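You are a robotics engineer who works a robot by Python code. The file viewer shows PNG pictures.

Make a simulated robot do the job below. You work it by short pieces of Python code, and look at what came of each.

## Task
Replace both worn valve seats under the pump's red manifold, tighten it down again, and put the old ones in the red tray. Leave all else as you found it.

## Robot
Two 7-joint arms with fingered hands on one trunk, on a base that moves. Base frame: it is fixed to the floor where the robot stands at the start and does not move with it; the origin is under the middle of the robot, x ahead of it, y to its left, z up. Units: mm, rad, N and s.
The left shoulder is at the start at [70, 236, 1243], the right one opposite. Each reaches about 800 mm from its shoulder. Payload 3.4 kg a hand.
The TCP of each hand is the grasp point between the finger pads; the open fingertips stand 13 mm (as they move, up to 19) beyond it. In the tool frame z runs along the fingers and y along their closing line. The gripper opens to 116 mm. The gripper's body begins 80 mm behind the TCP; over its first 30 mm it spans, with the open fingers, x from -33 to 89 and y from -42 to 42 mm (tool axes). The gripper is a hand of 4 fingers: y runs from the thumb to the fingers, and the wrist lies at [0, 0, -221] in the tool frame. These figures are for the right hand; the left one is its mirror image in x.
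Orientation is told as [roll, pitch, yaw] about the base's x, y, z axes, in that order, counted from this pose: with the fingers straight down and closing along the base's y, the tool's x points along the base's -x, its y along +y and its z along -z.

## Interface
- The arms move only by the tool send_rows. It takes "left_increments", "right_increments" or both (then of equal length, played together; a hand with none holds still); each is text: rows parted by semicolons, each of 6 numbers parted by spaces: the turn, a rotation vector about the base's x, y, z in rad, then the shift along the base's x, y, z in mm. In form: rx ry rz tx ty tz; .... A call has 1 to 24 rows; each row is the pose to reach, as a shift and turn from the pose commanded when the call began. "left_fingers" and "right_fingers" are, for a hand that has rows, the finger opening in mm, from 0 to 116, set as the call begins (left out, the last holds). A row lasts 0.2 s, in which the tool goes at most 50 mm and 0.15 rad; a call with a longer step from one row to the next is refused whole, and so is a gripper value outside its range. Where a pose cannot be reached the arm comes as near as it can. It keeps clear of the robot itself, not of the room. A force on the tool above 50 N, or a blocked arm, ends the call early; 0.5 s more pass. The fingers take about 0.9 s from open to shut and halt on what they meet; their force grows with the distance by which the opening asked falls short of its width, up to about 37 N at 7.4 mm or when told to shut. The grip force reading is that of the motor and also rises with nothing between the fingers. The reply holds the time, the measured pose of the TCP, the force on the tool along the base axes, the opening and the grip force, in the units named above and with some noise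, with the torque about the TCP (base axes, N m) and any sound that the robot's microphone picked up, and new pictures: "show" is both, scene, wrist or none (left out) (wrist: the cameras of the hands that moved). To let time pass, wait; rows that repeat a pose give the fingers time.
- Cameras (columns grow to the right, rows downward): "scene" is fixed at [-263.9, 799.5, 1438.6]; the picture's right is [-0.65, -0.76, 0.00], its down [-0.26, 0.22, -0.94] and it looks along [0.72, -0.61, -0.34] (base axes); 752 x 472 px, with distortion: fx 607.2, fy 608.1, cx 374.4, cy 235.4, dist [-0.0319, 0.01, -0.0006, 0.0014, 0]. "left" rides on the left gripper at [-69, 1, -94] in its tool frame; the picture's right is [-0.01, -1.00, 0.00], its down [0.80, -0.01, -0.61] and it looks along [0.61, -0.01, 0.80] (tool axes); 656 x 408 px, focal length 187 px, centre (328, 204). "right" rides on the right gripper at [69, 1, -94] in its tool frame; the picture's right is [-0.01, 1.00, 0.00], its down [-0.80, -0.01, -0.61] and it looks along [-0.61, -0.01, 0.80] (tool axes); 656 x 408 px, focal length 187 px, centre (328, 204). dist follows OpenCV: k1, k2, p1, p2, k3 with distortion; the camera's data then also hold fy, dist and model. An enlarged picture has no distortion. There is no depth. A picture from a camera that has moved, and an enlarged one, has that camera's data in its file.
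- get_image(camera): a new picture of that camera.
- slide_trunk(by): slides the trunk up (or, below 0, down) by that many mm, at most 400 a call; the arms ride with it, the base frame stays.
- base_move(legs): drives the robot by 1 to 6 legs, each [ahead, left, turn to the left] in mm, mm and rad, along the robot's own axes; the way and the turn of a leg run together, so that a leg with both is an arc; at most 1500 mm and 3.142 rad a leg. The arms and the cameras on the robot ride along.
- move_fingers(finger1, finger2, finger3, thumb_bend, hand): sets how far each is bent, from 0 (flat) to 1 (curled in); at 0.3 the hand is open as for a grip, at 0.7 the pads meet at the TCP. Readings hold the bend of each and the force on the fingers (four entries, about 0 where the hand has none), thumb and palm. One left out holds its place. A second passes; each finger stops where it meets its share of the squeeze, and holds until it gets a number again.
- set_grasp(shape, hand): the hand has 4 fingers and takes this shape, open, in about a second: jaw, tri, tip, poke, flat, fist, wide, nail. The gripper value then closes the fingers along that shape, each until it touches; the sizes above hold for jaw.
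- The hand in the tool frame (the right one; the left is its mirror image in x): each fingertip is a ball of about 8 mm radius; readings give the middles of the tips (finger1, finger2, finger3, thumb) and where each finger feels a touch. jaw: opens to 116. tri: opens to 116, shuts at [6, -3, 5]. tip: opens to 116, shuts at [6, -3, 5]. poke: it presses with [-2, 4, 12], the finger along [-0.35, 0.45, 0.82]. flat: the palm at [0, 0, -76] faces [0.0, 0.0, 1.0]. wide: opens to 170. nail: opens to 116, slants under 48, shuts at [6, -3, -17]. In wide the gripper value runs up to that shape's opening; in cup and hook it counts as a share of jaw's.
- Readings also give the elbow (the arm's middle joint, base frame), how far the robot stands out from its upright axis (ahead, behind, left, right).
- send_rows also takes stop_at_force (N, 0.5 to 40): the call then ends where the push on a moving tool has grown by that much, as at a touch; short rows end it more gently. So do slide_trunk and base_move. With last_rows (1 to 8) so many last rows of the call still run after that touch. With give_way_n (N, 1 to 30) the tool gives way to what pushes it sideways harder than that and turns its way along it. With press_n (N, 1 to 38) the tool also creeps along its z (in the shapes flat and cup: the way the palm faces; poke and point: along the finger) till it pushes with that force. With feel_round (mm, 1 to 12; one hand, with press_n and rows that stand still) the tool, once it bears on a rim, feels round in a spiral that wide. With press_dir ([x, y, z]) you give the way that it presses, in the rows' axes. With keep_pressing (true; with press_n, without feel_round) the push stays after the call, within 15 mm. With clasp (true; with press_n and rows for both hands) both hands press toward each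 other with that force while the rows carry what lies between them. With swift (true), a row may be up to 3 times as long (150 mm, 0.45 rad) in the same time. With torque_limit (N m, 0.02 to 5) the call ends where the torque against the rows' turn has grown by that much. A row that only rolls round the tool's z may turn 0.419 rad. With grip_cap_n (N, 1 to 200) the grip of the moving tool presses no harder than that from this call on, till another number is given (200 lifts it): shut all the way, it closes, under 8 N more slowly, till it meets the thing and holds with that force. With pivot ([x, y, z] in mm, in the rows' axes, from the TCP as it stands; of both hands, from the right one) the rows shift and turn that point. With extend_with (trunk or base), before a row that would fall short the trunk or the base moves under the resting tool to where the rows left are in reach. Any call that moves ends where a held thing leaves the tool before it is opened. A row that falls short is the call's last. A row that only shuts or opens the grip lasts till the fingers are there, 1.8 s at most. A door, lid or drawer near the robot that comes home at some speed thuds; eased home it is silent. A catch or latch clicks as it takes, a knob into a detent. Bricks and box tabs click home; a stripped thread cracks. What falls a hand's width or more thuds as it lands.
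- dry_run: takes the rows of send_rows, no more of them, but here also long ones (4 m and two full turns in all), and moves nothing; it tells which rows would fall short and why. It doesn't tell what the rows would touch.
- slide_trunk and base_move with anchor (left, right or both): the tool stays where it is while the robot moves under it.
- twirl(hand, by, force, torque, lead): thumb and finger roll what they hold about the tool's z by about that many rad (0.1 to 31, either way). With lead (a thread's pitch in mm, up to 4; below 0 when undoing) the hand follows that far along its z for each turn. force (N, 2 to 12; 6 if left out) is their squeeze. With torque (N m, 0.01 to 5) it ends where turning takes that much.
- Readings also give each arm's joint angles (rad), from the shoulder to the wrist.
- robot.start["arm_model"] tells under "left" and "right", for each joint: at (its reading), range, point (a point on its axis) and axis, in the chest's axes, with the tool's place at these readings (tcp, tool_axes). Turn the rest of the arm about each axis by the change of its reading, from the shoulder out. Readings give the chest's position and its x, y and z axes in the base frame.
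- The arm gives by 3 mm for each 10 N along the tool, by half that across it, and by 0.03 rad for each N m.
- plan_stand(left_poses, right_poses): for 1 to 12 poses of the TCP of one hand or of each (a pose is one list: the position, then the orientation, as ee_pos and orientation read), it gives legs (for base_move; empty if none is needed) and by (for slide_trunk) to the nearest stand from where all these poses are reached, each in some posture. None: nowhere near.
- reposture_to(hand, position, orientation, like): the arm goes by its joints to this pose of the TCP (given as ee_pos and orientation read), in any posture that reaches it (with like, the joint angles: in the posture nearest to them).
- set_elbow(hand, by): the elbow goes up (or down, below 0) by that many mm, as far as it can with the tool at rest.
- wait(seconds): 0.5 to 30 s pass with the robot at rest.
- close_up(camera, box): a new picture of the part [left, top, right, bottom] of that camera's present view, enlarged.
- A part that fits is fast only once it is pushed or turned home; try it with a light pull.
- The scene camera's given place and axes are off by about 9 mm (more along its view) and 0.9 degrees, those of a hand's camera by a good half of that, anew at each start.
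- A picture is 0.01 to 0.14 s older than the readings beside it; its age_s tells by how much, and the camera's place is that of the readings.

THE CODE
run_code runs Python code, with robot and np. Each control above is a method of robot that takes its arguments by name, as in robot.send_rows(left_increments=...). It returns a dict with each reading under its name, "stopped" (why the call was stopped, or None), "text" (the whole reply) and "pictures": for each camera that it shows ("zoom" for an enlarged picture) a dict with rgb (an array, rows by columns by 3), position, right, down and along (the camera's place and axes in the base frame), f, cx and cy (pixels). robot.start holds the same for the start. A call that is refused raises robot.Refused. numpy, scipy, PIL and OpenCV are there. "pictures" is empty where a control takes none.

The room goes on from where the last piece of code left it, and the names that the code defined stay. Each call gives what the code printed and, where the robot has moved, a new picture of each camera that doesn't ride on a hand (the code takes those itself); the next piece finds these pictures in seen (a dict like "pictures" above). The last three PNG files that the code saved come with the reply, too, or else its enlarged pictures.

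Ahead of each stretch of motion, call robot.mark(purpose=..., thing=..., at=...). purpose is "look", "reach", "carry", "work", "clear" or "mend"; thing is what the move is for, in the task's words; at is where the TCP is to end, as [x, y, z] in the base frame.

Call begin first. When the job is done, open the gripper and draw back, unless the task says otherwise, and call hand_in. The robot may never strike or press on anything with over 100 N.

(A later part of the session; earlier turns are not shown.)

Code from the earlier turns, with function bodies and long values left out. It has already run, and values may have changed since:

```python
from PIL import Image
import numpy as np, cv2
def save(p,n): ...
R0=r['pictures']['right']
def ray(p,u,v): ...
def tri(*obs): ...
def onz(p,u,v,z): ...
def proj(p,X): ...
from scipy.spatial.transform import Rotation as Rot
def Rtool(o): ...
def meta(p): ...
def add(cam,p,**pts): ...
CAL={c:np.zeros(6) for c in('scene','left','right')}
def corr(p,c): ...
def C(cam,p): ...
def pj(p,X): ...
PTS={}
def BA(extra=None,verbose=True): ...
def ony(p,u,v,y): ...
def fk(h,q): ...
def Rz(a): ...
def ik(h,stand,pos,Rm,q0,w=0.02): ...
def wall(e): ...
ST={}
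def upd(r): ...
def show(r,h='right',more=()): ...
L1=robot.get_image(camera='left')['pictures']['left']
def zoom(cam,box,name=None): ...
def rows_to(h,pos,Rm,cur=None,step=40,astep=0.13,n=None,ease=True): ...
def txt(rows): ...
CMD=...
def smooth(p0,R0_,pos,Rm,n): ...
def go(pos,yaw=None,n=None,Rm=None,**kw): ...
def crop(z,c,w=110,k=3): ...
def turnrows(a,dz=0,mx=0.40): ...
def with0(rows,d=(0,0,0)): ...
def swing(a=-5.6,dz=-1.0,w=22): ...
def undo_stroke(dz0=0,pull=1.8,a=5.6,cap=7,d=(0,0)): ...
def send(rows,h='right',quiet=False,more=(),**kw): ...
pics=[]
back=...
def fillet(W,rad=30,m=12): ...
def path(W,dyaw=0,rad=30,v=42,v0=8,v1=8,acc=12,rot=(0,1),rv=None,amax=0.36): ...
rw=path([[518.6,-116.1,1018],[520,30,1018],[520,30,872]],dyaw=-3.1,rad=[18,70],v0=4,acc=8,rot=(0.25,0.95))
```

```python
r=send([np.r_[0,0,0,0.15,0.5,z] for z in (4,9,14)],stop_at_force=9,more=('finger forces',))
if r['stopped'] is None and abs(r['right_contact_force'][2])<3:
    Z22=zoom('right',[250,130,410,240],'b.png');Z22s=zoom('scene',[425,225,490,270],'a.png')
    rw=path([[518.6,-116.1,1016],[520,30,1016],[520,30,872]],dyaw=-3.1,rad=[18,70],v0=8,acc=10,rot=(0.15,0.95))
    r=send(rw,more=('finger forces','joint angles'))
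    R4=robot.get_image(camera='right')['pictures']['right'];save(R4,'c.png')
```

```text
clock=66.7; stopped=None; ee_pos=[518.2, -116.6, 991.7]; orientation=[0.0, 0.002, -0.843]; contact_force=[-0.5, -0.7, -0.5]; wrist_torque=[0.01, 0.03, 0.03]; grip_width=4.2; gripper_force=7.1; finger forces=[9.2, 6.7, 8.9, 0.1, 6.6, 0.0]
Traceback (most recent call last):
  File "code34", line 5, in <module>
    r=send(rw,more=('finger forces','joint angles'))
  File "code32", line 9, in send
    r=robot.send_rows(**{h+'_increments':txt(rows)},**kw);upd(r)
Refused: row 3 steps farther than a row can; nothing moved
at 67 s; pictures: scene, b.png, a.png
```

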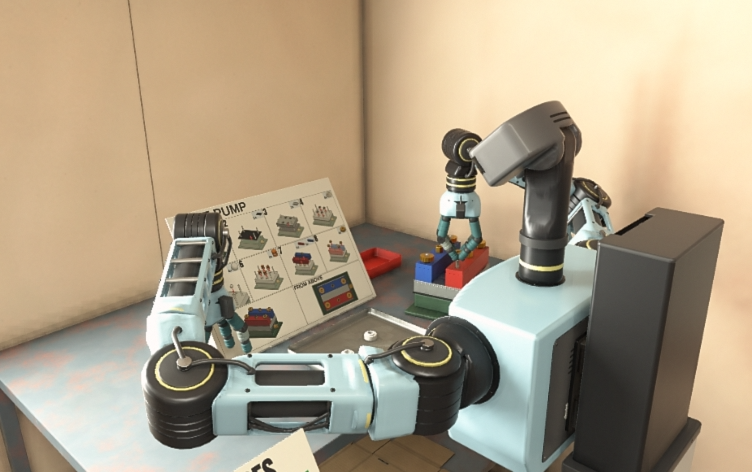

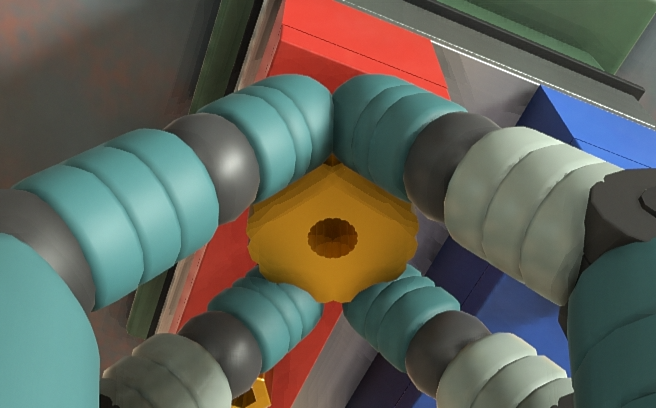

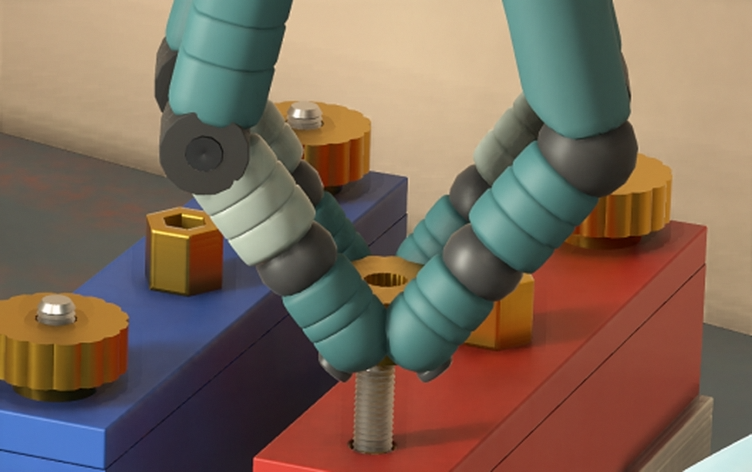

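```python
def path(W,dyaw=0,rad=30,v=42,v0=8,v1=8,acc=12,rot=(0,1),rv=None,amax=0.145):
    p0=CMD['right'][0];P=fillet([p0]+list(W),rad)
    L=np.r_[0,np.cumsum(np.linalg.norm(np.diff(P,axis=0),axis=1))]
    if rv is None: rv=np.array([0,0,dyaw])
    A=np.linalg.norm(rv)
    for n in range(1,60):
        k=np.arange(n);w=np.minimum(np.minimum(v0+acc*k,v1+acc*k[::-1]),v)
        if w.sum()<L[-1]: continue
        s=np.cumsum(w)/w.sum()
        u=np.clip(((k+1)/n-rot[0])/(rot[1]-rot[0]),0,1)
        if A*np.max(np.diff(np.r_[0,u]))<=amax: break
    return [np.r_[rv*ui,[np.interp(si*L[-1],L,P[:,j]) for j in range(3)]-p0] for si,ui in zip(s,u)]
rw=path([[518.6,-116.1,1016],[520,30,1016],[520,30,870]],dyaw=-2.6,rad=[18,70],v0=10,acc=10);print(len(rw))
r=send(rw,more=('finger forces','joint angles'))
R4=robot.get_image(camera='right')['pictures']['right'];save(R4,'c.png')
r=send([np.r_[0,0,0,0,0,-z] for z in (3,6,8,10,12,14,16)],stop_at_force=2.5,more=('finger forces',))
Z23=zoom('right',[250,130,410,240],'b.png')
```

```text
18
clock=71.3; stopped=None; ee_pos=[519.1, 29.0, 869.5]; orientation=[0.001, -0.006, 2.838]; contact_force=[-0.5, -0.7, -0.5]; wrist_torque=[0.03, -0.01, -0.01]; grip_width=4.1; gripper_force=6.6; finger forces=[9.6, 7.0, 8.8, 0.1, 7.3, 0.0]; joint angles=[2.032, 0.679, -1.843, 2.059, -1.241, 1.433, 0.131]
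clock=73.1; stopped=stopped in row 6 (right hand): the force on the tool changed by as much as was asked; the commanded pose now lies on the row's line, as far along as the tool got; ee_pos=[520.1, 29.5, 858.4]; orientation=[0.001, -0.006, 2.838]; contact_force=[0.3, -0.3, -0.3]; wrist_torque=[0.0, 0.01, -0.01]; grip_width=4.2; gripper_force=7.2; finger forces=[10.1, 7.4, 9.6, 0.1, 7.7, 0.0]
   >> ["stopped in row 6 (right hand): the force on the tool changed by as much as was asked; the commanded pose now lies on the row's line, as far along as the tool got"]
at 73 s; pictures: scene, c.png, b.png
```

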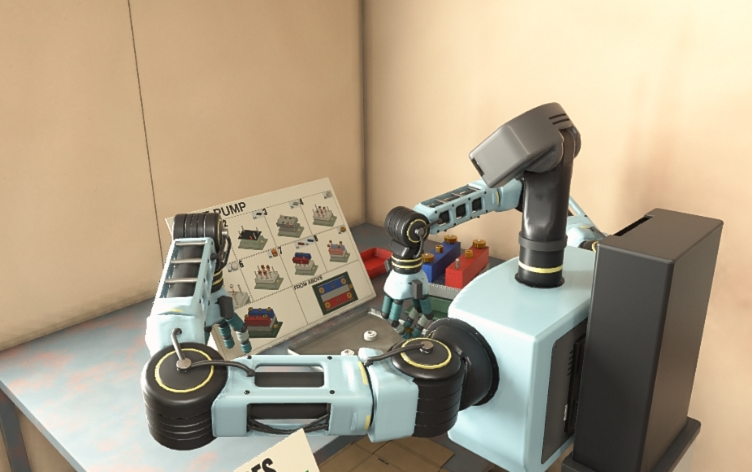

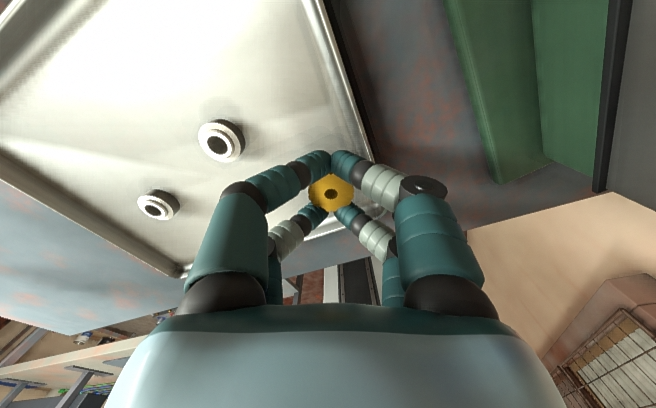

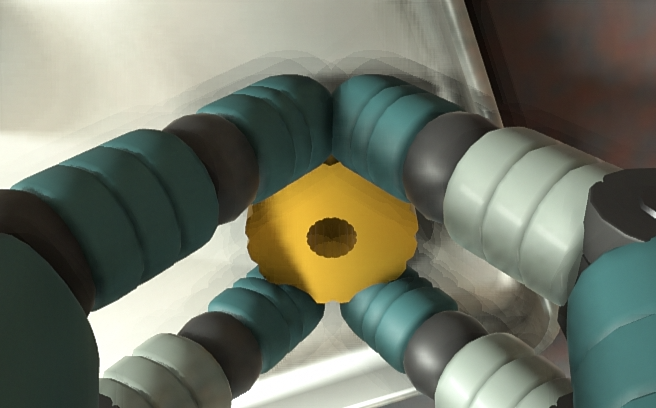

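```python
Z24=zoom('right',[110,95,270,235],'c.png');NUT_A=dict(pos=CMD['right'][0].copy(),yaw=2.838)
robot.mark(purpose='reach',thing='right thumb nut of the red manifold',at=[565.6,-243,971])
p=CMD['right'][0]
rw=with0(path([[p[0],p[1],1015],[565.6,-243,1015],[565.6,-243,971]],dyaw=-1.39,rad=[70,25],v0=10,v1=5,rot=(0.12,0.85)));print(len(rw))
print(robot.dry_run(right_increments=txt(rw))['text'])
r=send(rw,right_fingers=26,more=('joint angles','elbow'))
Z25s=zoom('scene',[450,220,515,265],'a.png')
Z25=zoom('right',[250,130,410,240],'b.png')
```

```text
15
every row is in reach
right fingertips at the last pose, as now bent (base frame): [[557.0, -261.0, 967.0], [559.0, -223.0, 967.0], [577.0, -225.0, 967.0], [570.0, -263.0, 968.0]]
clock=77.9; stopped=None; ee_pos=[567.6, -242.4, 970.3]; orientation=[0.001, -0.002, 1.446]; contact_force=[-0.7, 0.3, 0.1]; wrist_torque=[0.02, -0.01, -0.02]; grip_width=26.5; gripper_force=0.1; joint angles=[2.339, 1.321, -1.932, 1.829, -1.292, 1.892, 0.735]; elbow=[314.7, -383.8, 1089.1]
at 78 s; pictures: scene, c.png, a.png, b.png
```

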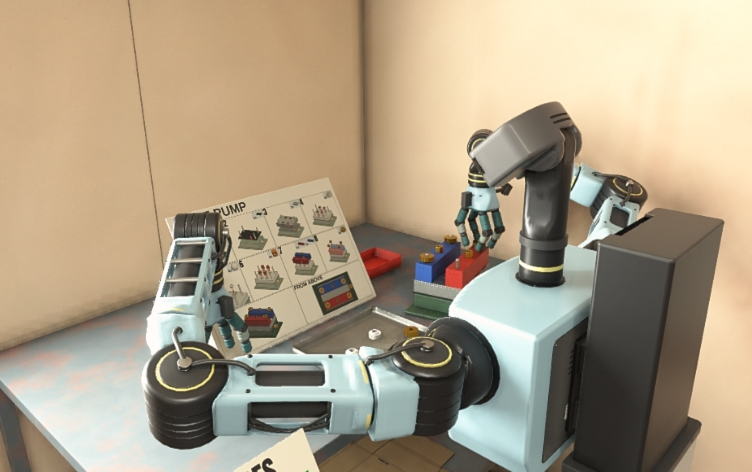

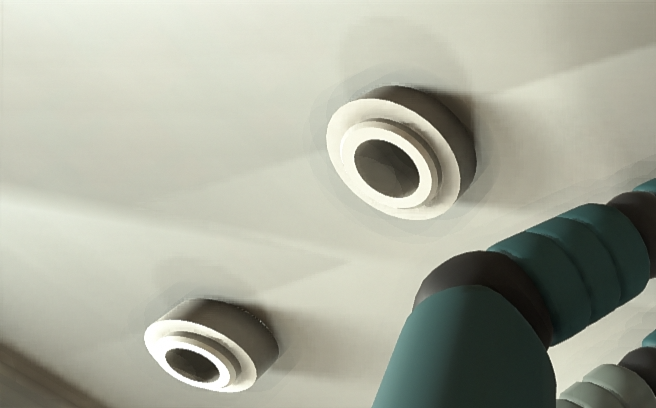

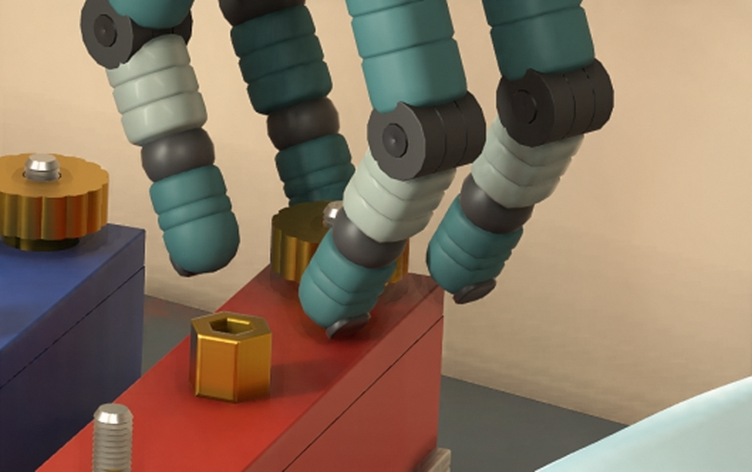

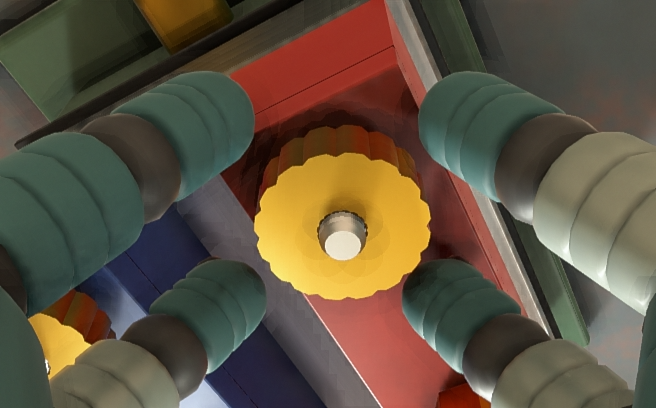

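```python
Rm=Rtool(robot.start['right_orientation']);pp=np.array(robot.start['right_ee_pos'])
print(Rm.T@(R0['position']-pp),[(Rm.T@R0[k]).round(4) for k in('right','down','along')])
Rm=Rtool(ST['right_orientation']);pp=np.array(ST['right_ee_pos'])
print(Rm.T@(Z25['position']-pp),[(Rm.T@Z25[k]).round(4) for k in('right','down','along')])
TC0=dict(position=np.array([69.3,1.1,-94.3]),right=np.array([-0.0095,1,-0.0002]),down=np.array([-0.7951,-0.0077,-0.6064]),along=np.array([-0.6064,-0.0056,0.7951]))
def TC(z):
    q=dict(TC0);q.update(f=z['f'],cx=z['cx'],cy=z['cy']);return corr(q,CAL['right'])
for zz in (-2,0,2,4.5): print(zz,onz(TC(Z23),332.5,237.5,zz),onz(TC(Z23),247.5,237.5,zz),onz(TC(Z23),417.5,237.5,zz),onz(TC(Z25),342.5,230,zz))
print(onz(C('right',Z24),387,169,853.3),onz(C('right',Z24),193,365,853.3))
for n in('sA','sB','bB','rp'): print(n,proj(C('scene',Z25s),PTS[n]))
```

```text
[ 69.70546512   1.38913698 -94.5671636 ] [array([-0.0098,  1.    ,  0.0006]), array([-0.7957, -0.0075, -0.6057]), array([-0.6057, -0.0063,  0.7957])]
[ 69.2586965    0.95683904 -94.43779656] [array([-0.0108,  0.9999,  0.0026]), array([-0.7948, -0.0069, -0.6069]), array([-0.6068, -0.0086,  0.7948])]
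-2 [ 5.  -0.2 -2. ] [  5.  -13.8  -2. ] [ 5.  13.3 -2. ] [ 6.4  1.4 -2. ]
0 [ 3.6 -0.2  0. ] [  3.6 -14.    0. ] [ 3.6 13.7  0. ] [5.1 1.4 0. ]
2 [ 2.2 -0.2  2. ] [  2.3 -14.3   2. ] [ 2.2 14.   2. ] [3.7 1.5 2. ]
4.5 [ 0.5 -0.1  4.5] [  0.5 -14.6   4.5] [ 0.5 14.4  4.5] [2.1 1.6 4.5]
[567.7  84.9 853.3] [540.  164.6 853.3]
sA [113.8 413.2]
sB [339.2 217.5]
bB [ 40.2 167.2]
rp [229.9 325.5]
at 78 s; pictures: none, as the robot has not moved
```

```python
robot.mark(purpose='work',thing='right thumb nut of the red manifold',at=[563.7,-244.4,978])
d=np.array([-1.9,-1.4,0.6])
rw=[np.r_[0,0,0,d]]*2+[np.r_[0,0,a,d+[0,0,a*0.199]] for a in (0.08,0.25,0.55,0.95,1.35,1.75,2.15,2.55,2.95,3.3,3.5)]
r=send(rw,right_fingers=0,grip_cap_n=8,more=('finger forces','fingertips','joint angles'))
Z26=zoom('right',[250,130,410,240],'b.png')
swing(dz=0,w=22)
Z26s=zoom('scene',[450,220,515,265],'a.png');Z27=zoom('right',[250,130,410,240],'c.png');show(ST,'right',('joint angles','elbow'))
```

```text
clock=81.0; stopped=None; ee_pos=[565.6, -242.9, 970.6]; orientation=[0.006, -0.001, -1.334]; contact_force=[7.2, 0.2, 0.1]; wrist_torque=[-0.03, -0.06, -0.04]; grip_width=2.2; gripper_force=8.4; finger forces=[7.8, 10.3, 6.1, 0.0, 6.1, 0.0]; fingertips=[[19.4, 8.7, 4.1], [-19.5, 5.4, 2.6], [-19.0, -6.9, 2.9], [19.8, -3.7, 3.0]]; joint angles=[2.283, 1.335, -1.848, 1.838, -1.302, 1.92, -2.759]
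clock=85.7; stopped=None; ee_pos=[563.0, -242.9, 971.9]; orientation=[-0.003, 0.003, -0.658]; contact_force=[-1.2, 0.2, 0.6]; wrist_torque=[0.0, 0.0, -0.02]; grip_width=22.7; gripper_force=0.1; joint angles=[2.433, 1.314, -2.028, 1.833, -1.269, 1.888, 2.834]; elbow=[309.7, -382.3, 1096.6]
at 86 s; pictures: scene, b.png, a.png, c.png
```

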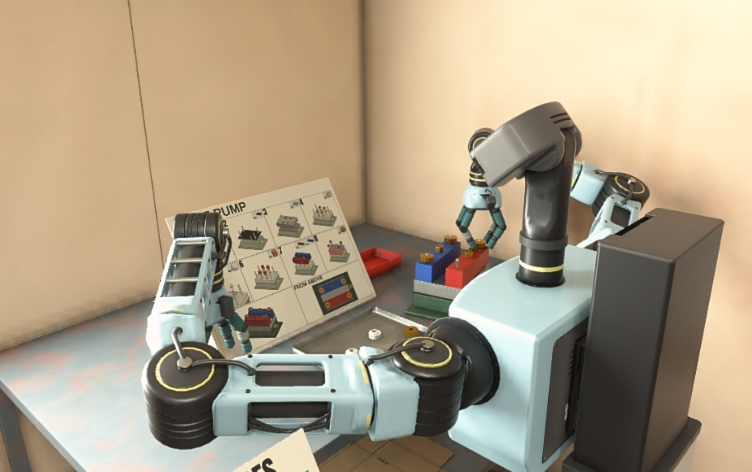

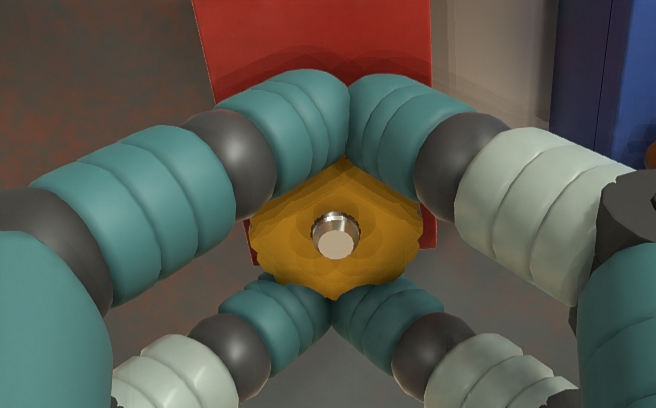

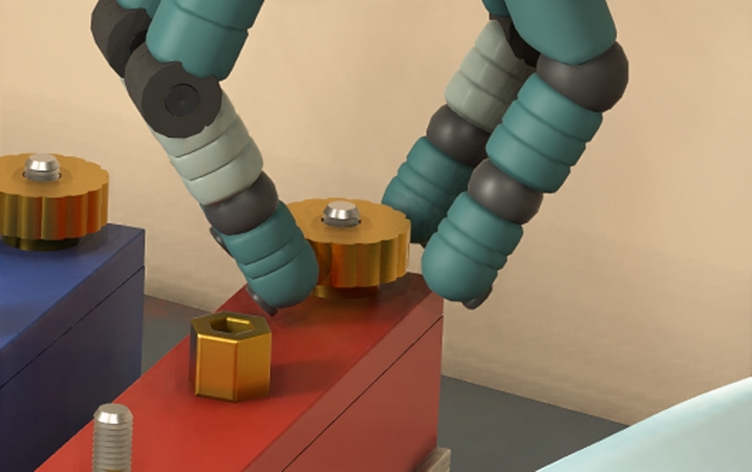

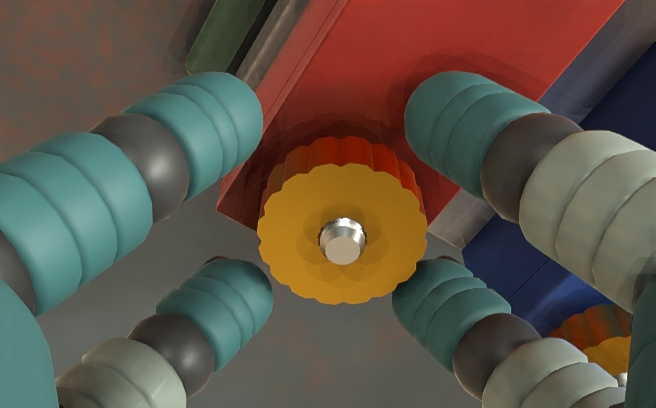

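```python
def stroke(a,dz,cap=7,d=(0,0,0),pull=0,**kw):
    rw=with0(turnrows(a,dz),d)
    if pull:
        e=rw[-1].copy();e[5]+=pull;rw[-1]=e;rw.append(e)
    r=send(rw,right_fingers=0,grip_cap_n=cap,quiet=True,**kw)
    print(round(r['clock']),r['stopped'],'z',round(CMD['right'][0][2],1),r['right_ee_pos'],r['right_orientation'][2],'F',r['right_contact_force'],'T',r['right_wrist_torque'][2],r['right_finger forces'],r['right_elbow'])
    return r
pics=[]
for i in range(5):
    if i: swing(dz=0)
    pics.append(zoom('scene',[465,228,500,258])['rgb'][100:400,200:500])
    r=stroke(5.6,1.114,d=(0.9,0.5,0) if i==0 else (0,0,0),pull=1.8 if i==4 else 0)
    if r['stopped'] or np.linalg.norm(r['right_contact_force'])>12: break
Image.fromarray(np.hstack(pics)).save('c.png')
Z28s=zoom('scene',[450,220,515,265],'a.png');Z28=zoom('right',[250,130,410,240],'b.png')
```

```text
90 None z 973.4 [566.2, -243.7, 973.4] -1.334 F [4.8, -1.3, 0.2] T -0.01 [8.5, 8.1, 8.0, 0.0, 4.7, 0.0] [316.4, -384.2, 1082.0]
98 None z 974.5 [564.9, -244.0, 973.2] -1.333 F [0.6, 1.4, -2.9] T -0.05 [9.0, 5.9, 7.1, 0.0, 0.0, 0.0] [315.6, -382.8, 1081.5]
107 None z 975.6 [566.0, -243.6, 975.5] -1.338 F [3.5, -0.7, 1.0] T -0.06 [8.1, 7.4, 6.6, 0.0, 9.1, 0.0] [317.3, -387.1, 1082.3]
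116 None z 976.8 [566.0, -244.1, 977.6] -1.339 F [2.5, 1.1, 0.4] T -0.06 [0.0, 6.3, 4.8, 0.0, 0.0, 0.0] [317.3, -387.9, 1083.3]
124 None z 979.7 [565.0, -242.7, 979.6] -1.331 F [0.3, -0.2, -0.1] T 0.02 [7.4, 7.8, 7.6, 0.0, 10.6, 0.0] [317.7, -384.9, 1082.0]
at 124 s; pictures: scene, c.png, a.png, b.png
```

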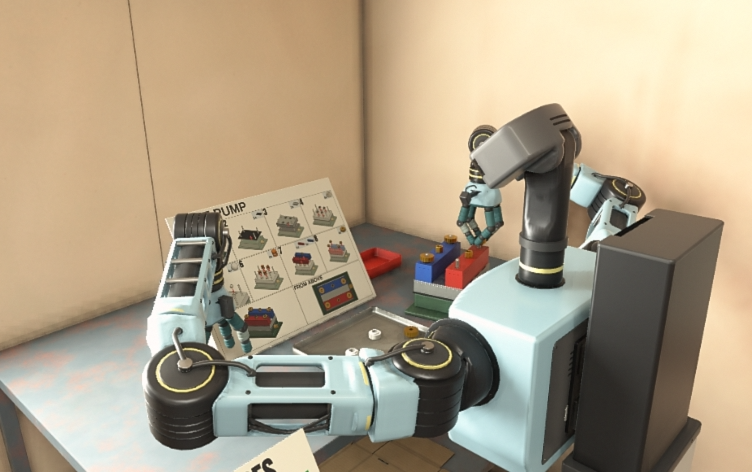

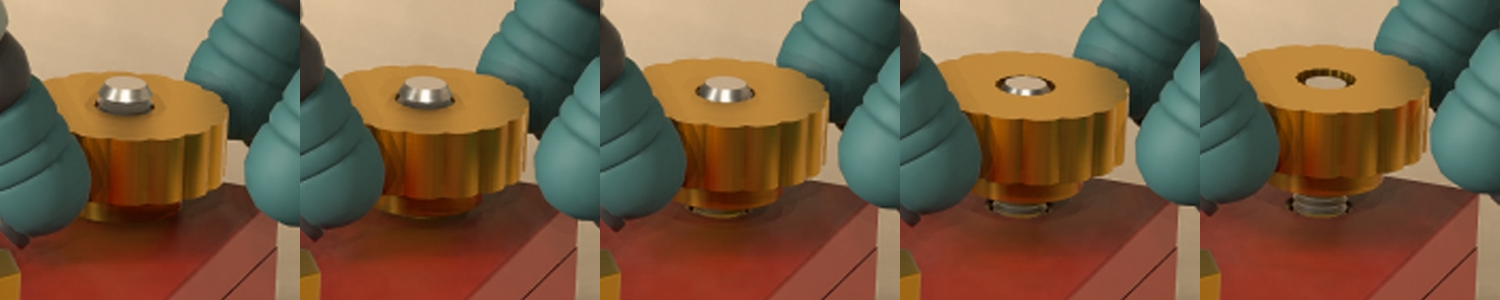

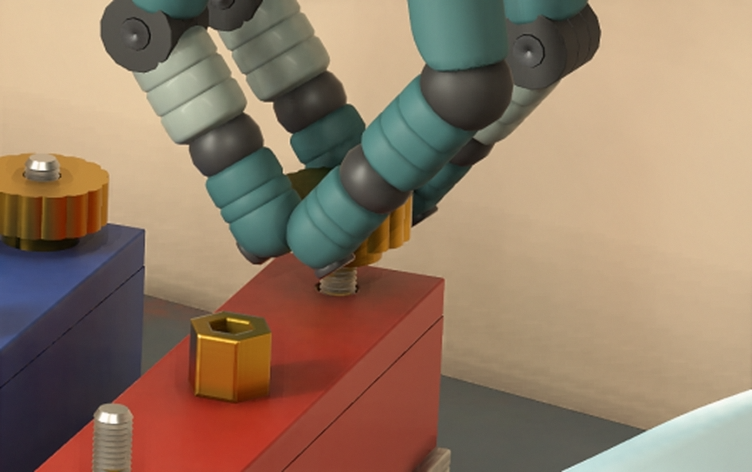

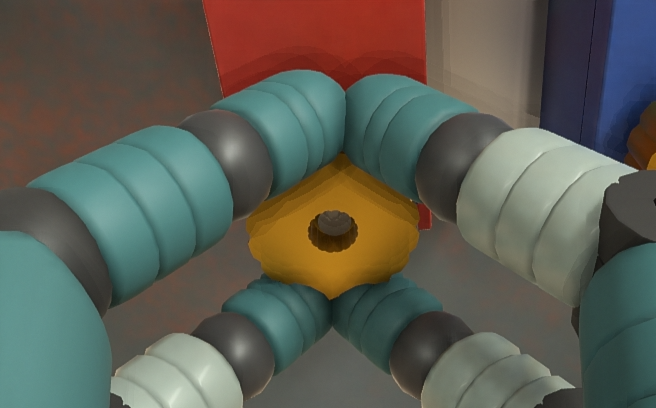

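```python
Zt=zoom('scene',[280,290,450,370],'a.png')
Zt2=zoom('scene',[355,315,425,350],'b.png')
Lz=robot.get_image(camera='left')['pictures']['left'];save(Lz,'c.png')
```

```text
at 124 s; pictures: a.png, b.png, c.png
```

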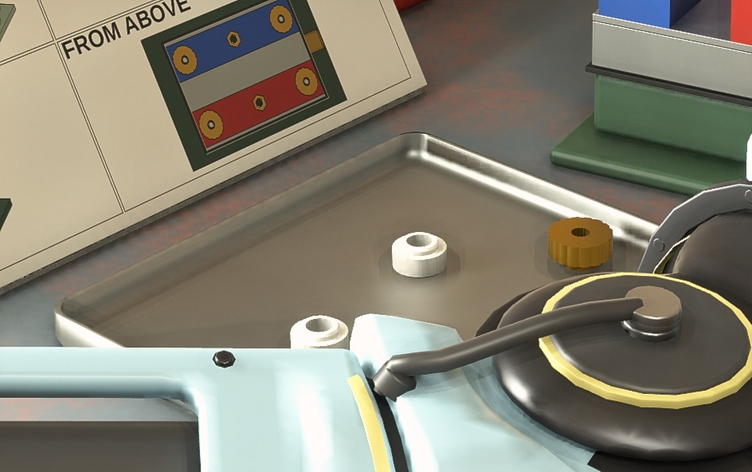

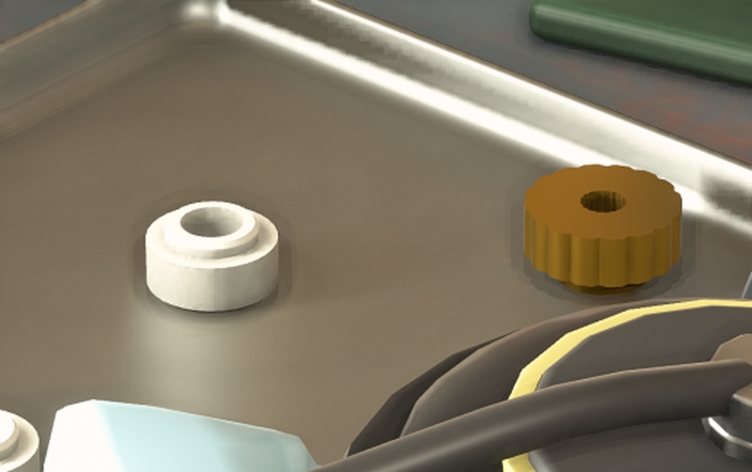

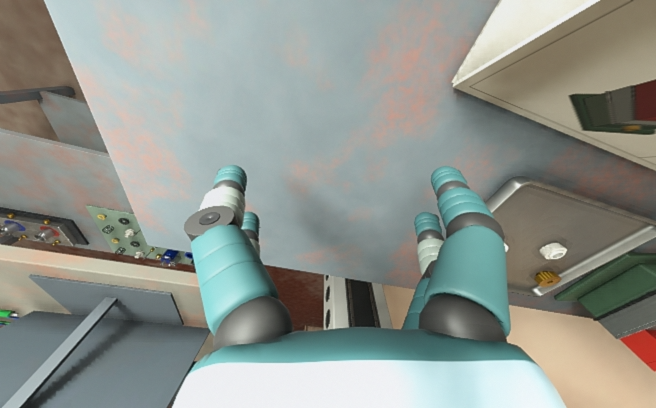

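```python
c=C('scene',Zt);c2=C('scene',Zt2)
print('n1',onz(c2,212,221,853.3),'n2',onz(c,320,325,853.3),'nutA',onz(c2,603,201,854.3))
print('rim',[onz(c,u,v,849) for u,v in((415,131),(52,312),(655,224))])
print('old rim',[onz(C('left',L1),u,v,849) for u,v in((303,125),(437,123),(413,205),(308,206))])
print('pump base',onz(c,551,153,845))
```

```text
n1 [563.5  77.6 853.3] n2 [535.  159.6 853.3] nutA [518.3  19.  854.3]
rim [array([656.7,  -1.3, 849. ]), array([628.7, 235.1, 849. ]), array([507.4, -19.2, 849. ])]
old rim [array([628.5, 249.4, 849. ]), array([655.2,  15.6, 849. ]), array([475.7,  -9.6, 849. ]), array([448. , 234.5, 849. ])]
pump base [598.8 -40.1 845. ]
at 124 s; pictures: none, as the robot has not moved
```

```python
robot.mark(purpose='carry',thing='right thumb nut, to the steel tray',at=[502,98,858])
p=CMD['right'][0];STUD_B_CMD=p.copy()
rw=path([[p[0],p[1],1016],[502,98,1016],[502,98,866]],dyaw=-1.69,rad=[14,80],v0=5,acc=9,rot=(0.2,1));print(len(rw),np.array(rw)[:5].round(1))
r=send(rw,more=('finger forces','joint angles'))
R5=robot.get_image(camera='right')['pictures']['right'];save(R5,'c.png')
r=send([np.r_[0,0,0,0,0,-z] for z in (3,5,7,9,11,13)],stop_at_force=2.5,more=('finger forces',))
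Z29=zoom('right',[250,130,410,240],'b.png')
```

```text
17 [[  0.    0.   -0.    0.    0.    4.6]
 [  0.    0.   -0.    0.    0.   17.6]
 [  0.    0.   -0.   -1.4   7.9  35.5]
 [  0.    0.   -0.1  -6.8  37.   36.3]
 [  0.    0.   -0.2 -13.6  74.5  36.3]]
clock=128.7; stopped=None; ee_pos=[501.1, 97.0, 866.7]; orientation=[0.002, -0.008, -3.027]; contact_force=[0.4, -0.3, -0.8]; wrist_torque=[-0.02, 0.01, 0.0]; grip_width=0.9; gripper_force=7.0; finger forces=[8.1, 8.4, 7.1, 0.1, 11.2, 0.0]; joint angles=[2.283, 0.344, -2.063, 1.967, -0.988, 1.173, -0.265]
clock=130.4; stopped=stopped in row 6 (right hand): the force on the tool changed by as much as was asked; the commanded pose now lies on the row's line, as far along as the tool got; ee_pos=[501.6, 97.6, 859.2]; orientation=[0.002, -0.008, -3.027]; contact_force=[-0.1, 0.2, 0.1]; wrist_torque=[-0.03, 0.0, 0.02]; grip_width=0.0; gripper_force=6.4; finger forces=[7.2, 9.0, 7.0, 0.0, 8.8, 0.1]
   >> ["stopped in row 6 (right hand): the force on the tool changed by as much as was asked; the commanded pose now lies on the row's line, as far along as the tool got"]
at 130 s; pictures: scene, c.png, b.png
```

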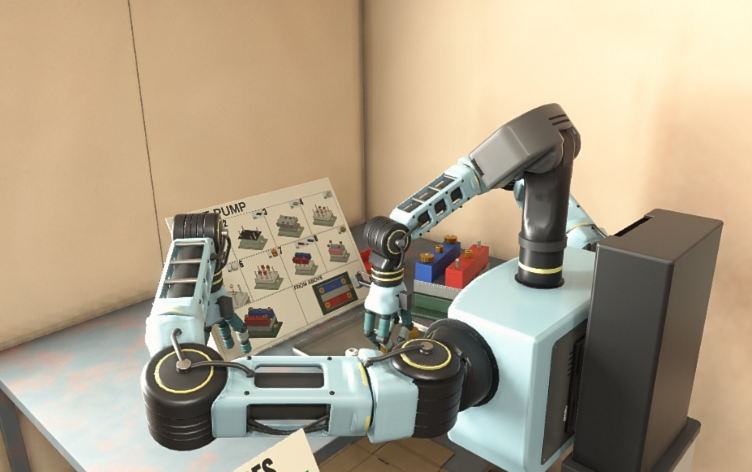

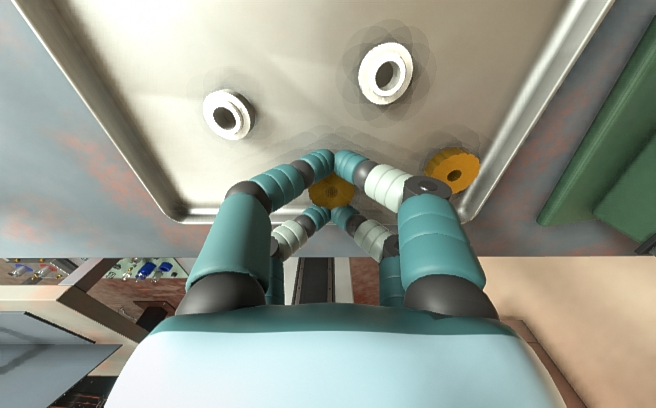

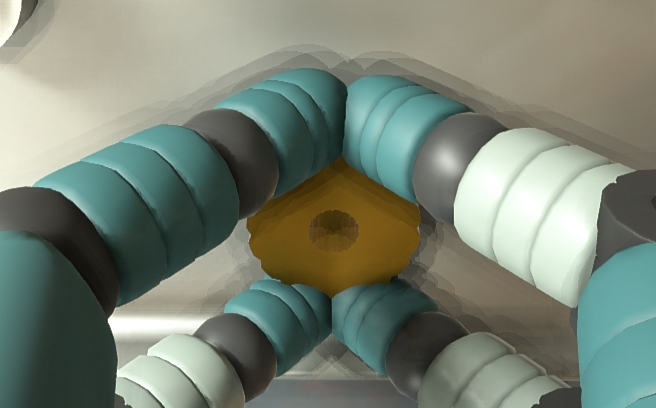

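```python
NUT_B=dict(pos=CMD['right'][0].copy(),yaw=3.256)
Z30=zoom('right',[345,40,445,125],'c.png');Z31=zoom('right',[180,85,280,160])
robot.mark(purpose='reach',thing='red manifold',at=[542,-179.7,951.5])
p=CMD['right'][0]
rw=with0(path([[p[0],p[1],1012],[542,-179.7,1012],[542,-179.7,951.5]],dyaw=1.923-3.256,rad=[70,25],v0=10,v1=4,acc=10,rot=(0.1,0.75)));print(len(rw))
r=send(rw,right_fingers=47,more=('joint angles','elbow','finger forces'))
Z32s=zoom('scene',[430,225,510,285],'a.png')
Z32=zoom('right',[200,0,460,300],'b.png')
```

```text
16
clock=134.8; stopped=None; ee_pos=[539.1, -181.1, 948.6]; orientation=[0.005, 0.0, 1.924]; contact_force=[-6.4, -2.6, 1.2]; wrist_torque=[0.0, 0.01, -0.03]; grip_width=49.4; gripper_force=0.1; joint angles=[2.545, 1.244, -2.187, 2.025, -1.176, 1.742, 0.457]; elbow=[313.0, -374.8, 1110.6]; finger forces=[5.5, 5.4, 0.0, 0.1, 0.0, 0.1]
at 135 s; pictures: scene, c.png, a.png, b.png
```

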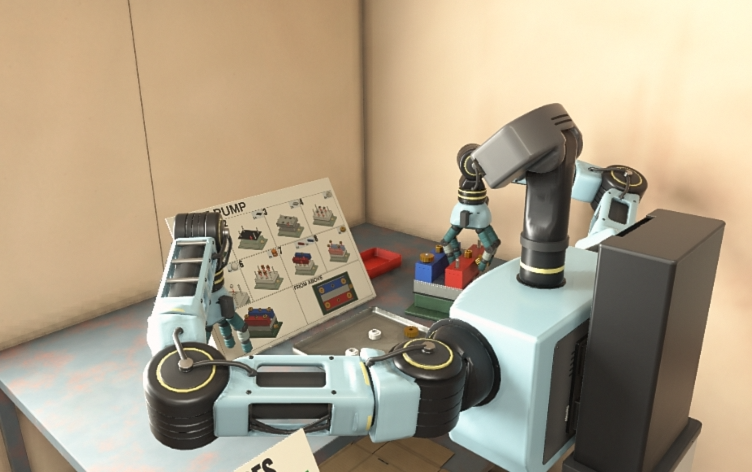

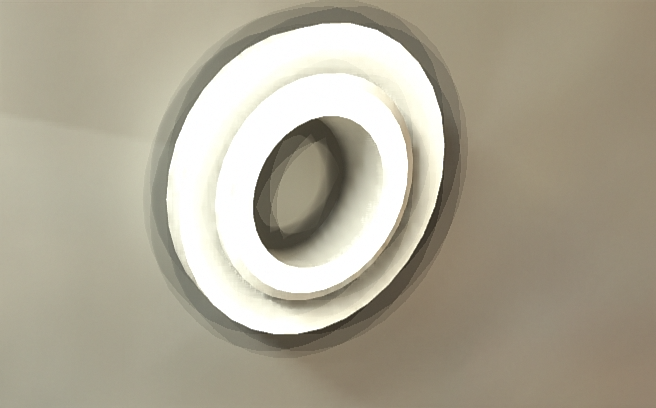

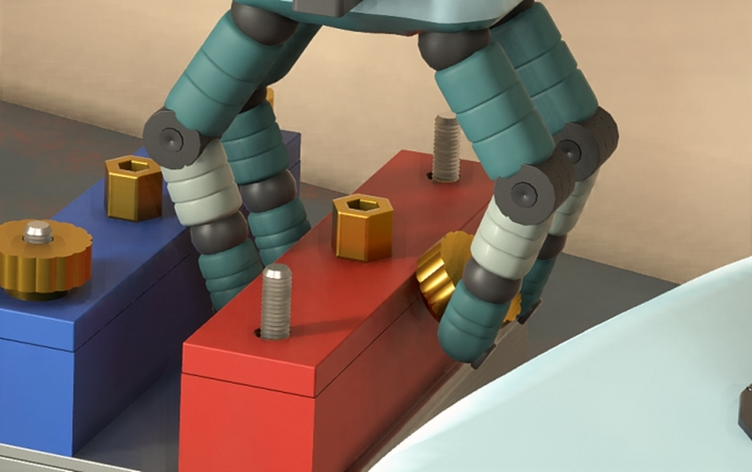

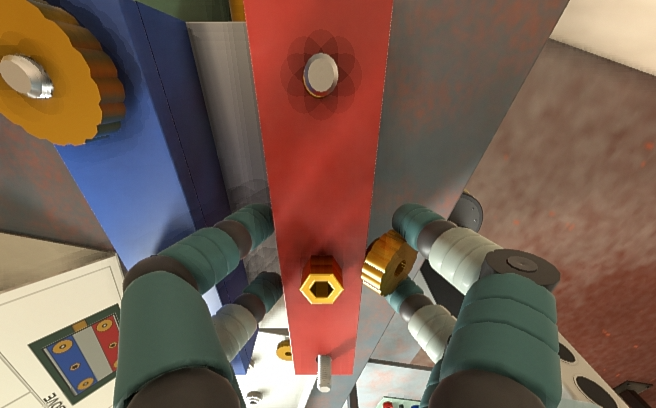

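```python
print(r['text'])
Z33s=zoom('scene',[462,245,502,280],'a.png')
Z33=zoom('right',[335,125,445,235],'b.png')
Z33l=zoom('left',[540,260,656,408],'c.png')
```

```text
clock: 134.8
left_ee_pos: [566.9, 426.5, 926.0]
left_orientation: [0.002, -0.002, 0.4]
left_contact_force: [-0.2, -0.3, -0.1]
left_wrist_torque: [0.0, -0.02, 0.0]
left_grip_width: 115.9
left_gripper_force: 0.1
left_shape: jaw
left_bend: [0.3, 0.3, 0.3, 0.3]
left_finger forces: [0.1, 0.0, 0.0, 0.0, 0.1, 0.0]
left_fingertips: [[-19.3, 66.7, 5.3], [18.8, 66.2, 5.3], [19.1, -65.7, 4.8], [-18.6, -66.2, 5.2]]
left_joint angles: [1.682, 1.044, -1.347, 1.737, -1.461, 1.876, -0.543]
left_elbow: [316.5, 574.5, 1053.5]
right_ee_pos: [539.1, -181.1, 948.6]
right_orientation: [0.005, 0.0, 1.924]
right_contact_force: [-6.4, -2.6, 1.2]
right_wrist_torque: [0.0, 0.01, -0.03]
right_grip_width: 49.4
right_gripper_force: 0.1
right_shape: tip
right_bend: [0.51, 0.52, 0.54, 0.54]
right_finger forces: [5.5, 5.4, 0.0, 0.1, 0.0, 0.1]
right_fingertips: [[18.8, 35.9, 4.9], [-19.4, 34.4, 4.8], [-18.7, -31.6, 4.6], [18.7, -32.7, 4.8]]
right_touch: [[13.1, 35.0, -2.3], [-13.2, 35.2, -1.3], -, -]
right_joint angles: [2.545, 1.244, -2.187, 2.025, -1.176, 1.742, 0.457]
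right_elbow: [313.0, -374.8, 1110.6]
right joints allow a turn about the tool's z of: [2.618, -3.491]
trunk travel left (down, up): [-535.0, 405.0]
robot x, y, heading: [130.0, 93.9, 0.085]
stands out: [562.0, 263.0, 527.0, 560.0]
chest position: [127.7, 95.7, 1028.0]
chest axes: [[0.9962, 0.0876, -0.001], [-0.0876, 0.9962, 0.0004], [0.0011, -0.0003, 1.0]]
at 135 s; pictures: a.png, b.png, c.png
```

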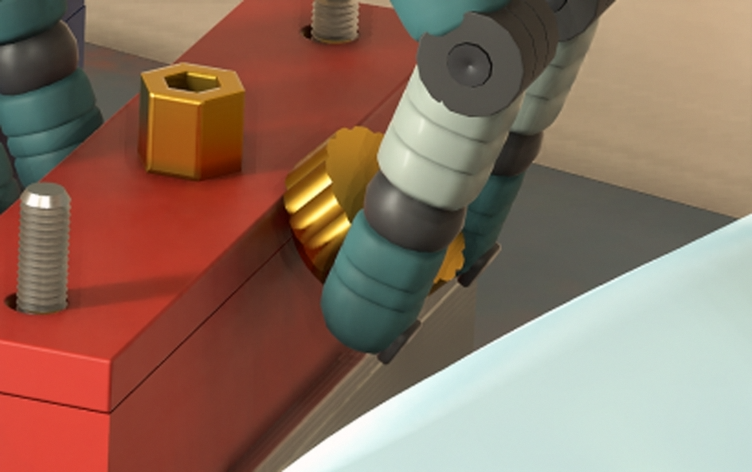

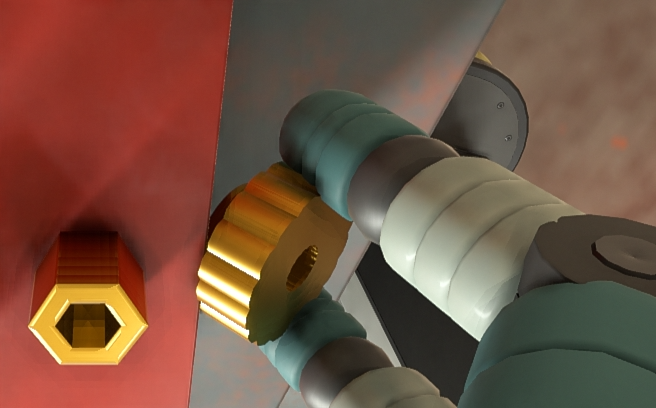

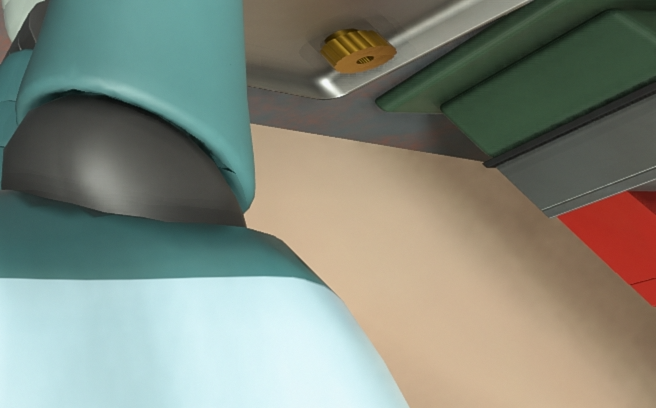

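```python
robot.mark(purpose='mend',thing='right thumb nut, wedged between two fingers',at=[540,-180.4,951.5])
r=send([np.r_[0,0,0,-0.94*a,-0.345*a,0] for a in (1,2,2,2)],right_fingers=55,more=('finger forces','fingertips','touch','mean force'))
Z34s=zoom('scene',[462,245,502,280],'a.png')
Z34=zoom('right',[335,125,445,235],'b.png')
c=C('right',R5)
print('near rim',[onz(c,u,v,849) for u,v in((180,223),(470,223))],'floor edge',[onz(c,u,v,840) for u,v in((190,210),(400,210))])
print('n1',onz(C('right',Z30),318,191,853.3))
```

```text
clock=136.9; stopped=None; ee_pos=[538.2, -181.1, 951.5]; orientation=[0.003, -0.002, 1.924]; contact_force=[-3.1, -1.5, 0.7]; wrist_torque=[-0.01, 0.0, 0.01]; grip_width=54.2; gripper_force=0.1; finger forces=[4.9, 4.4, 0.1, 0.0, 0.0, 0.0]; fingertips=[[18.8, 35.9, 4.9], [-18.2, 34.8, 4.0], [-18.8, -35.1, 4.8], [19.2, -35.6, 4.5]]; touch=[[12.7, 35.2, -1.6], [-12.7, 34.9, -1.4], None, None]; mean force=[-2.78, -1.61, 0.28]
near rim [array([451.5, 215.2, 849. ]), array([477.8, -16.7, 849. ])] floor edge [array([458.2, 210.3, 840. ]), array([477.6,  38.4, 840. ])]
n1 [565.   79.6 853.3]
at 137 s; pictures: scene, a.png, b.png
```

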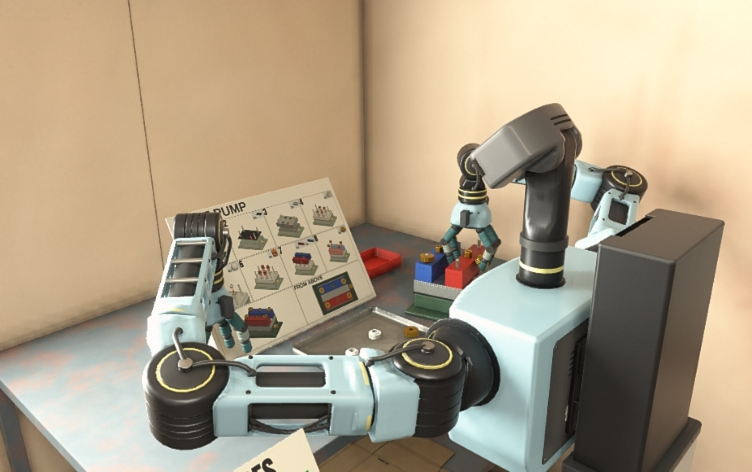

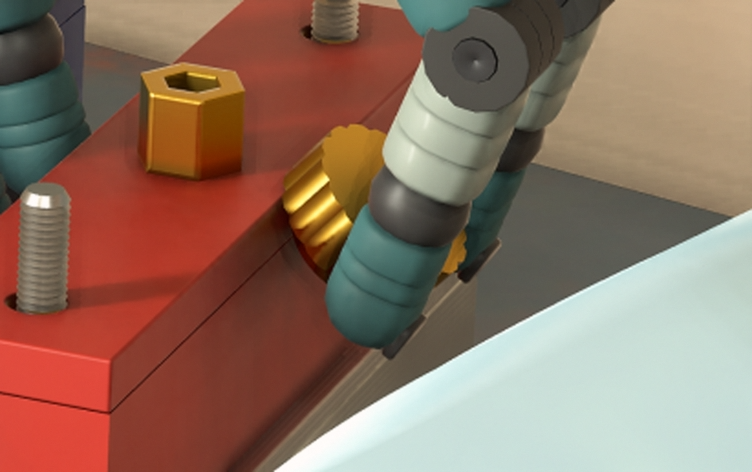

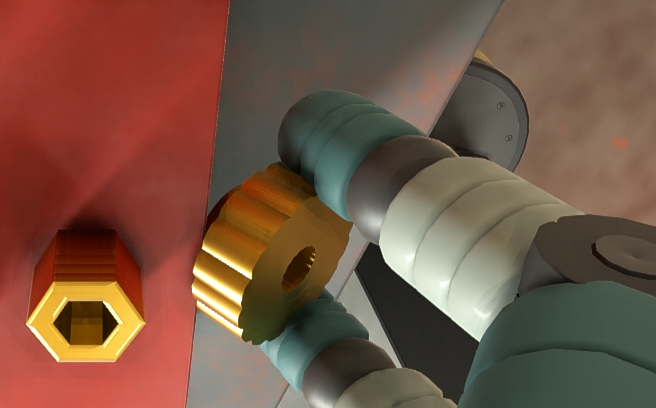

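```python
robot.mark(purpose='mend',thing='right thumb nut, back to the steel tray',at=[594.5,171,853])
r=send([np.r_[0,0,0,-0.94*a,-0.345*a,z] for a,z in ((1.5,1),(2.5,4),(2.5,10),(2.5,18),(2.5,26))],more=('finger forces','fingertips','touch'))
Z35s=zoom('scene',[462,232,502,267],'a.png')
Z35=zoom('right',[335,125,445,235],'b.png')
```

```text
clock=138.8; stopped=None; ee_pos=[537.9, -181.6, 975.6]; orientation=[0.003, -0.002, 1.924]; contact_force=[-0.3, 0.3, -0.7]; wrist_torque=[0.02, 0.01, 0.01]; grip_width=54.8; gripper_force=0.0; finger forces=[3.6, 3.7, 0.0, 0.0, 0.0, 0.1]; fingertips=[[18.9, 35.1, 4.0], [-18.2, 34.8, 4.0], [-18.8, -35.1, 4.8], [19.2, -35.6, 4.5]]; touch=[[12.6, 34.3, 0.4], [-13.2, 34.3, -0.1], None, None]
at 139 s; pictures: scene, a.png, b.png
```

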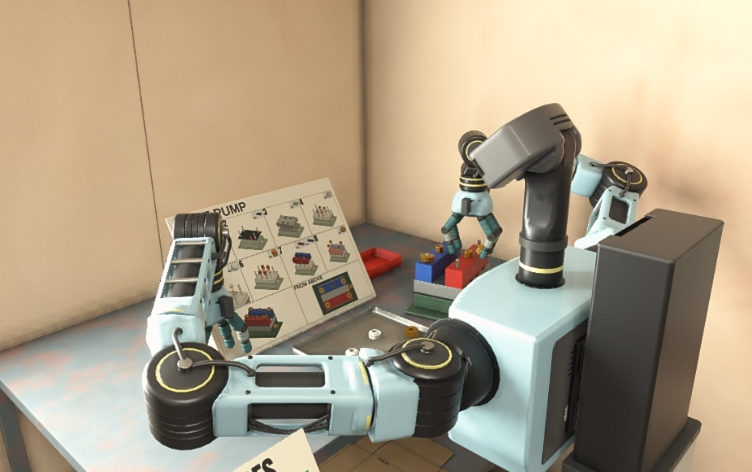

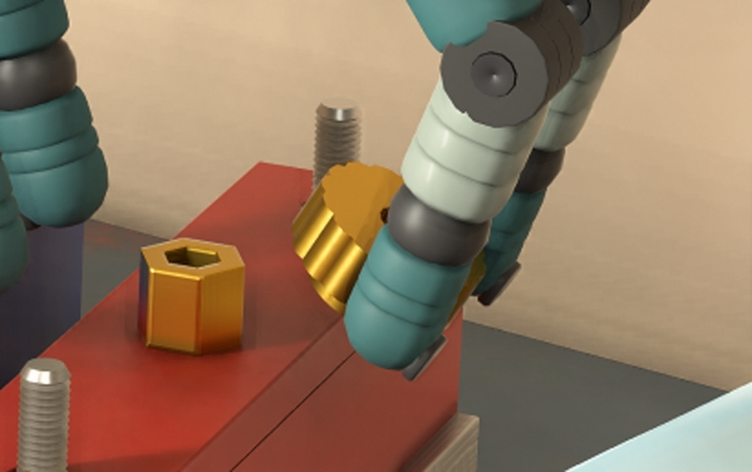

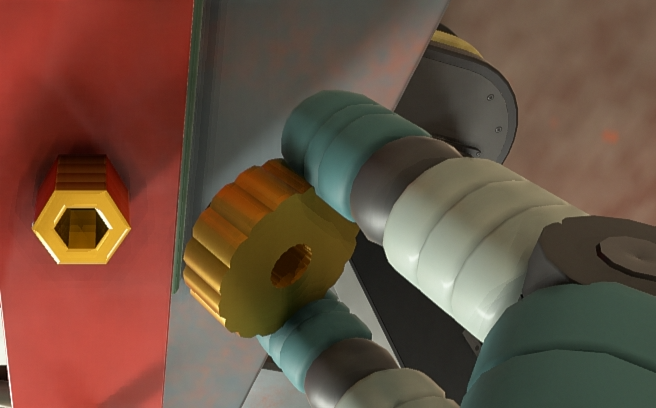

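```python
p=CMD['right'][0]
rw=path([[p[0],p[1],1006],[594.4,171,1006],[594.4,171,863]],dyaw=3.256-1.923,rad=[20,70],v=38,v0=6,v1=5,acc=8,rot=(0.05,0.85));print(len(rw))
r=send(rw,more=('finger forces','touch'))
R6=robot.get_image(camera='right')['pictures']['right'];save(R6,'c.png')
if r['right_finger forces'][0]>1:
    r=send([np.r_[0,0,0,0,0,-z] for z in (2,4,6,8,10,12)],stop_at_force=2.0,more=('finger forces','touch','bend'))
Z36=zoom('right',[335,125,445,235],'b.png');Z36s=zoom('scene',[295,310,375,360],'a.png')
```

```text
18
clock=143.6; stopped=None; ee_pos=[593.7, 170.8, 860.8]; orientation=[0.001, -0.003, -3.023]; contact_force=[-1.2, -0.4, -0.8]; wrist_torque=[0.02, -0.03, 0.05]; grip_width=54.3; gripper_force=0.1; finger forces=[3.2, 3.2, 0.0, 0.0, 0.1, 0.0]; touch=[[13.2, 34.3, 0.9], [-13.4, 34.2, -0.1], None, None]
clock=145.2; stopped=stopped in row 4 (right hand): the force on the tool changed by as much as was asked; the commanded pose now lies on the row's line, as far along as the tool got; ee_pos=[594.0, 170.7, 857.1]; orientation=[0.001, -0.003, -3.023]; contact_force=[0.0, 0.4, 0.9]; wrist_torque=[-0.02, -0.04, 0.01]; grip_width=54.8; gripper_force=0.1; finger forces=[4.2, 3.1, 0.0, 0.0, 0.0, 0.1]; touch=[[15.0, 35.8, 5.5], [-12.4, 35.2, 1.3], None, None]; bend=[0.51, 0.51, 0.51, 0.51]
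   >> ["stopped in row 4 (right hand): the force on the tool changed by as much as was asked; the commanded pose now lies on the row's line, as far along as the tool got"]
at 145 s; pictures: scene, c.png, b.png, a.png
```

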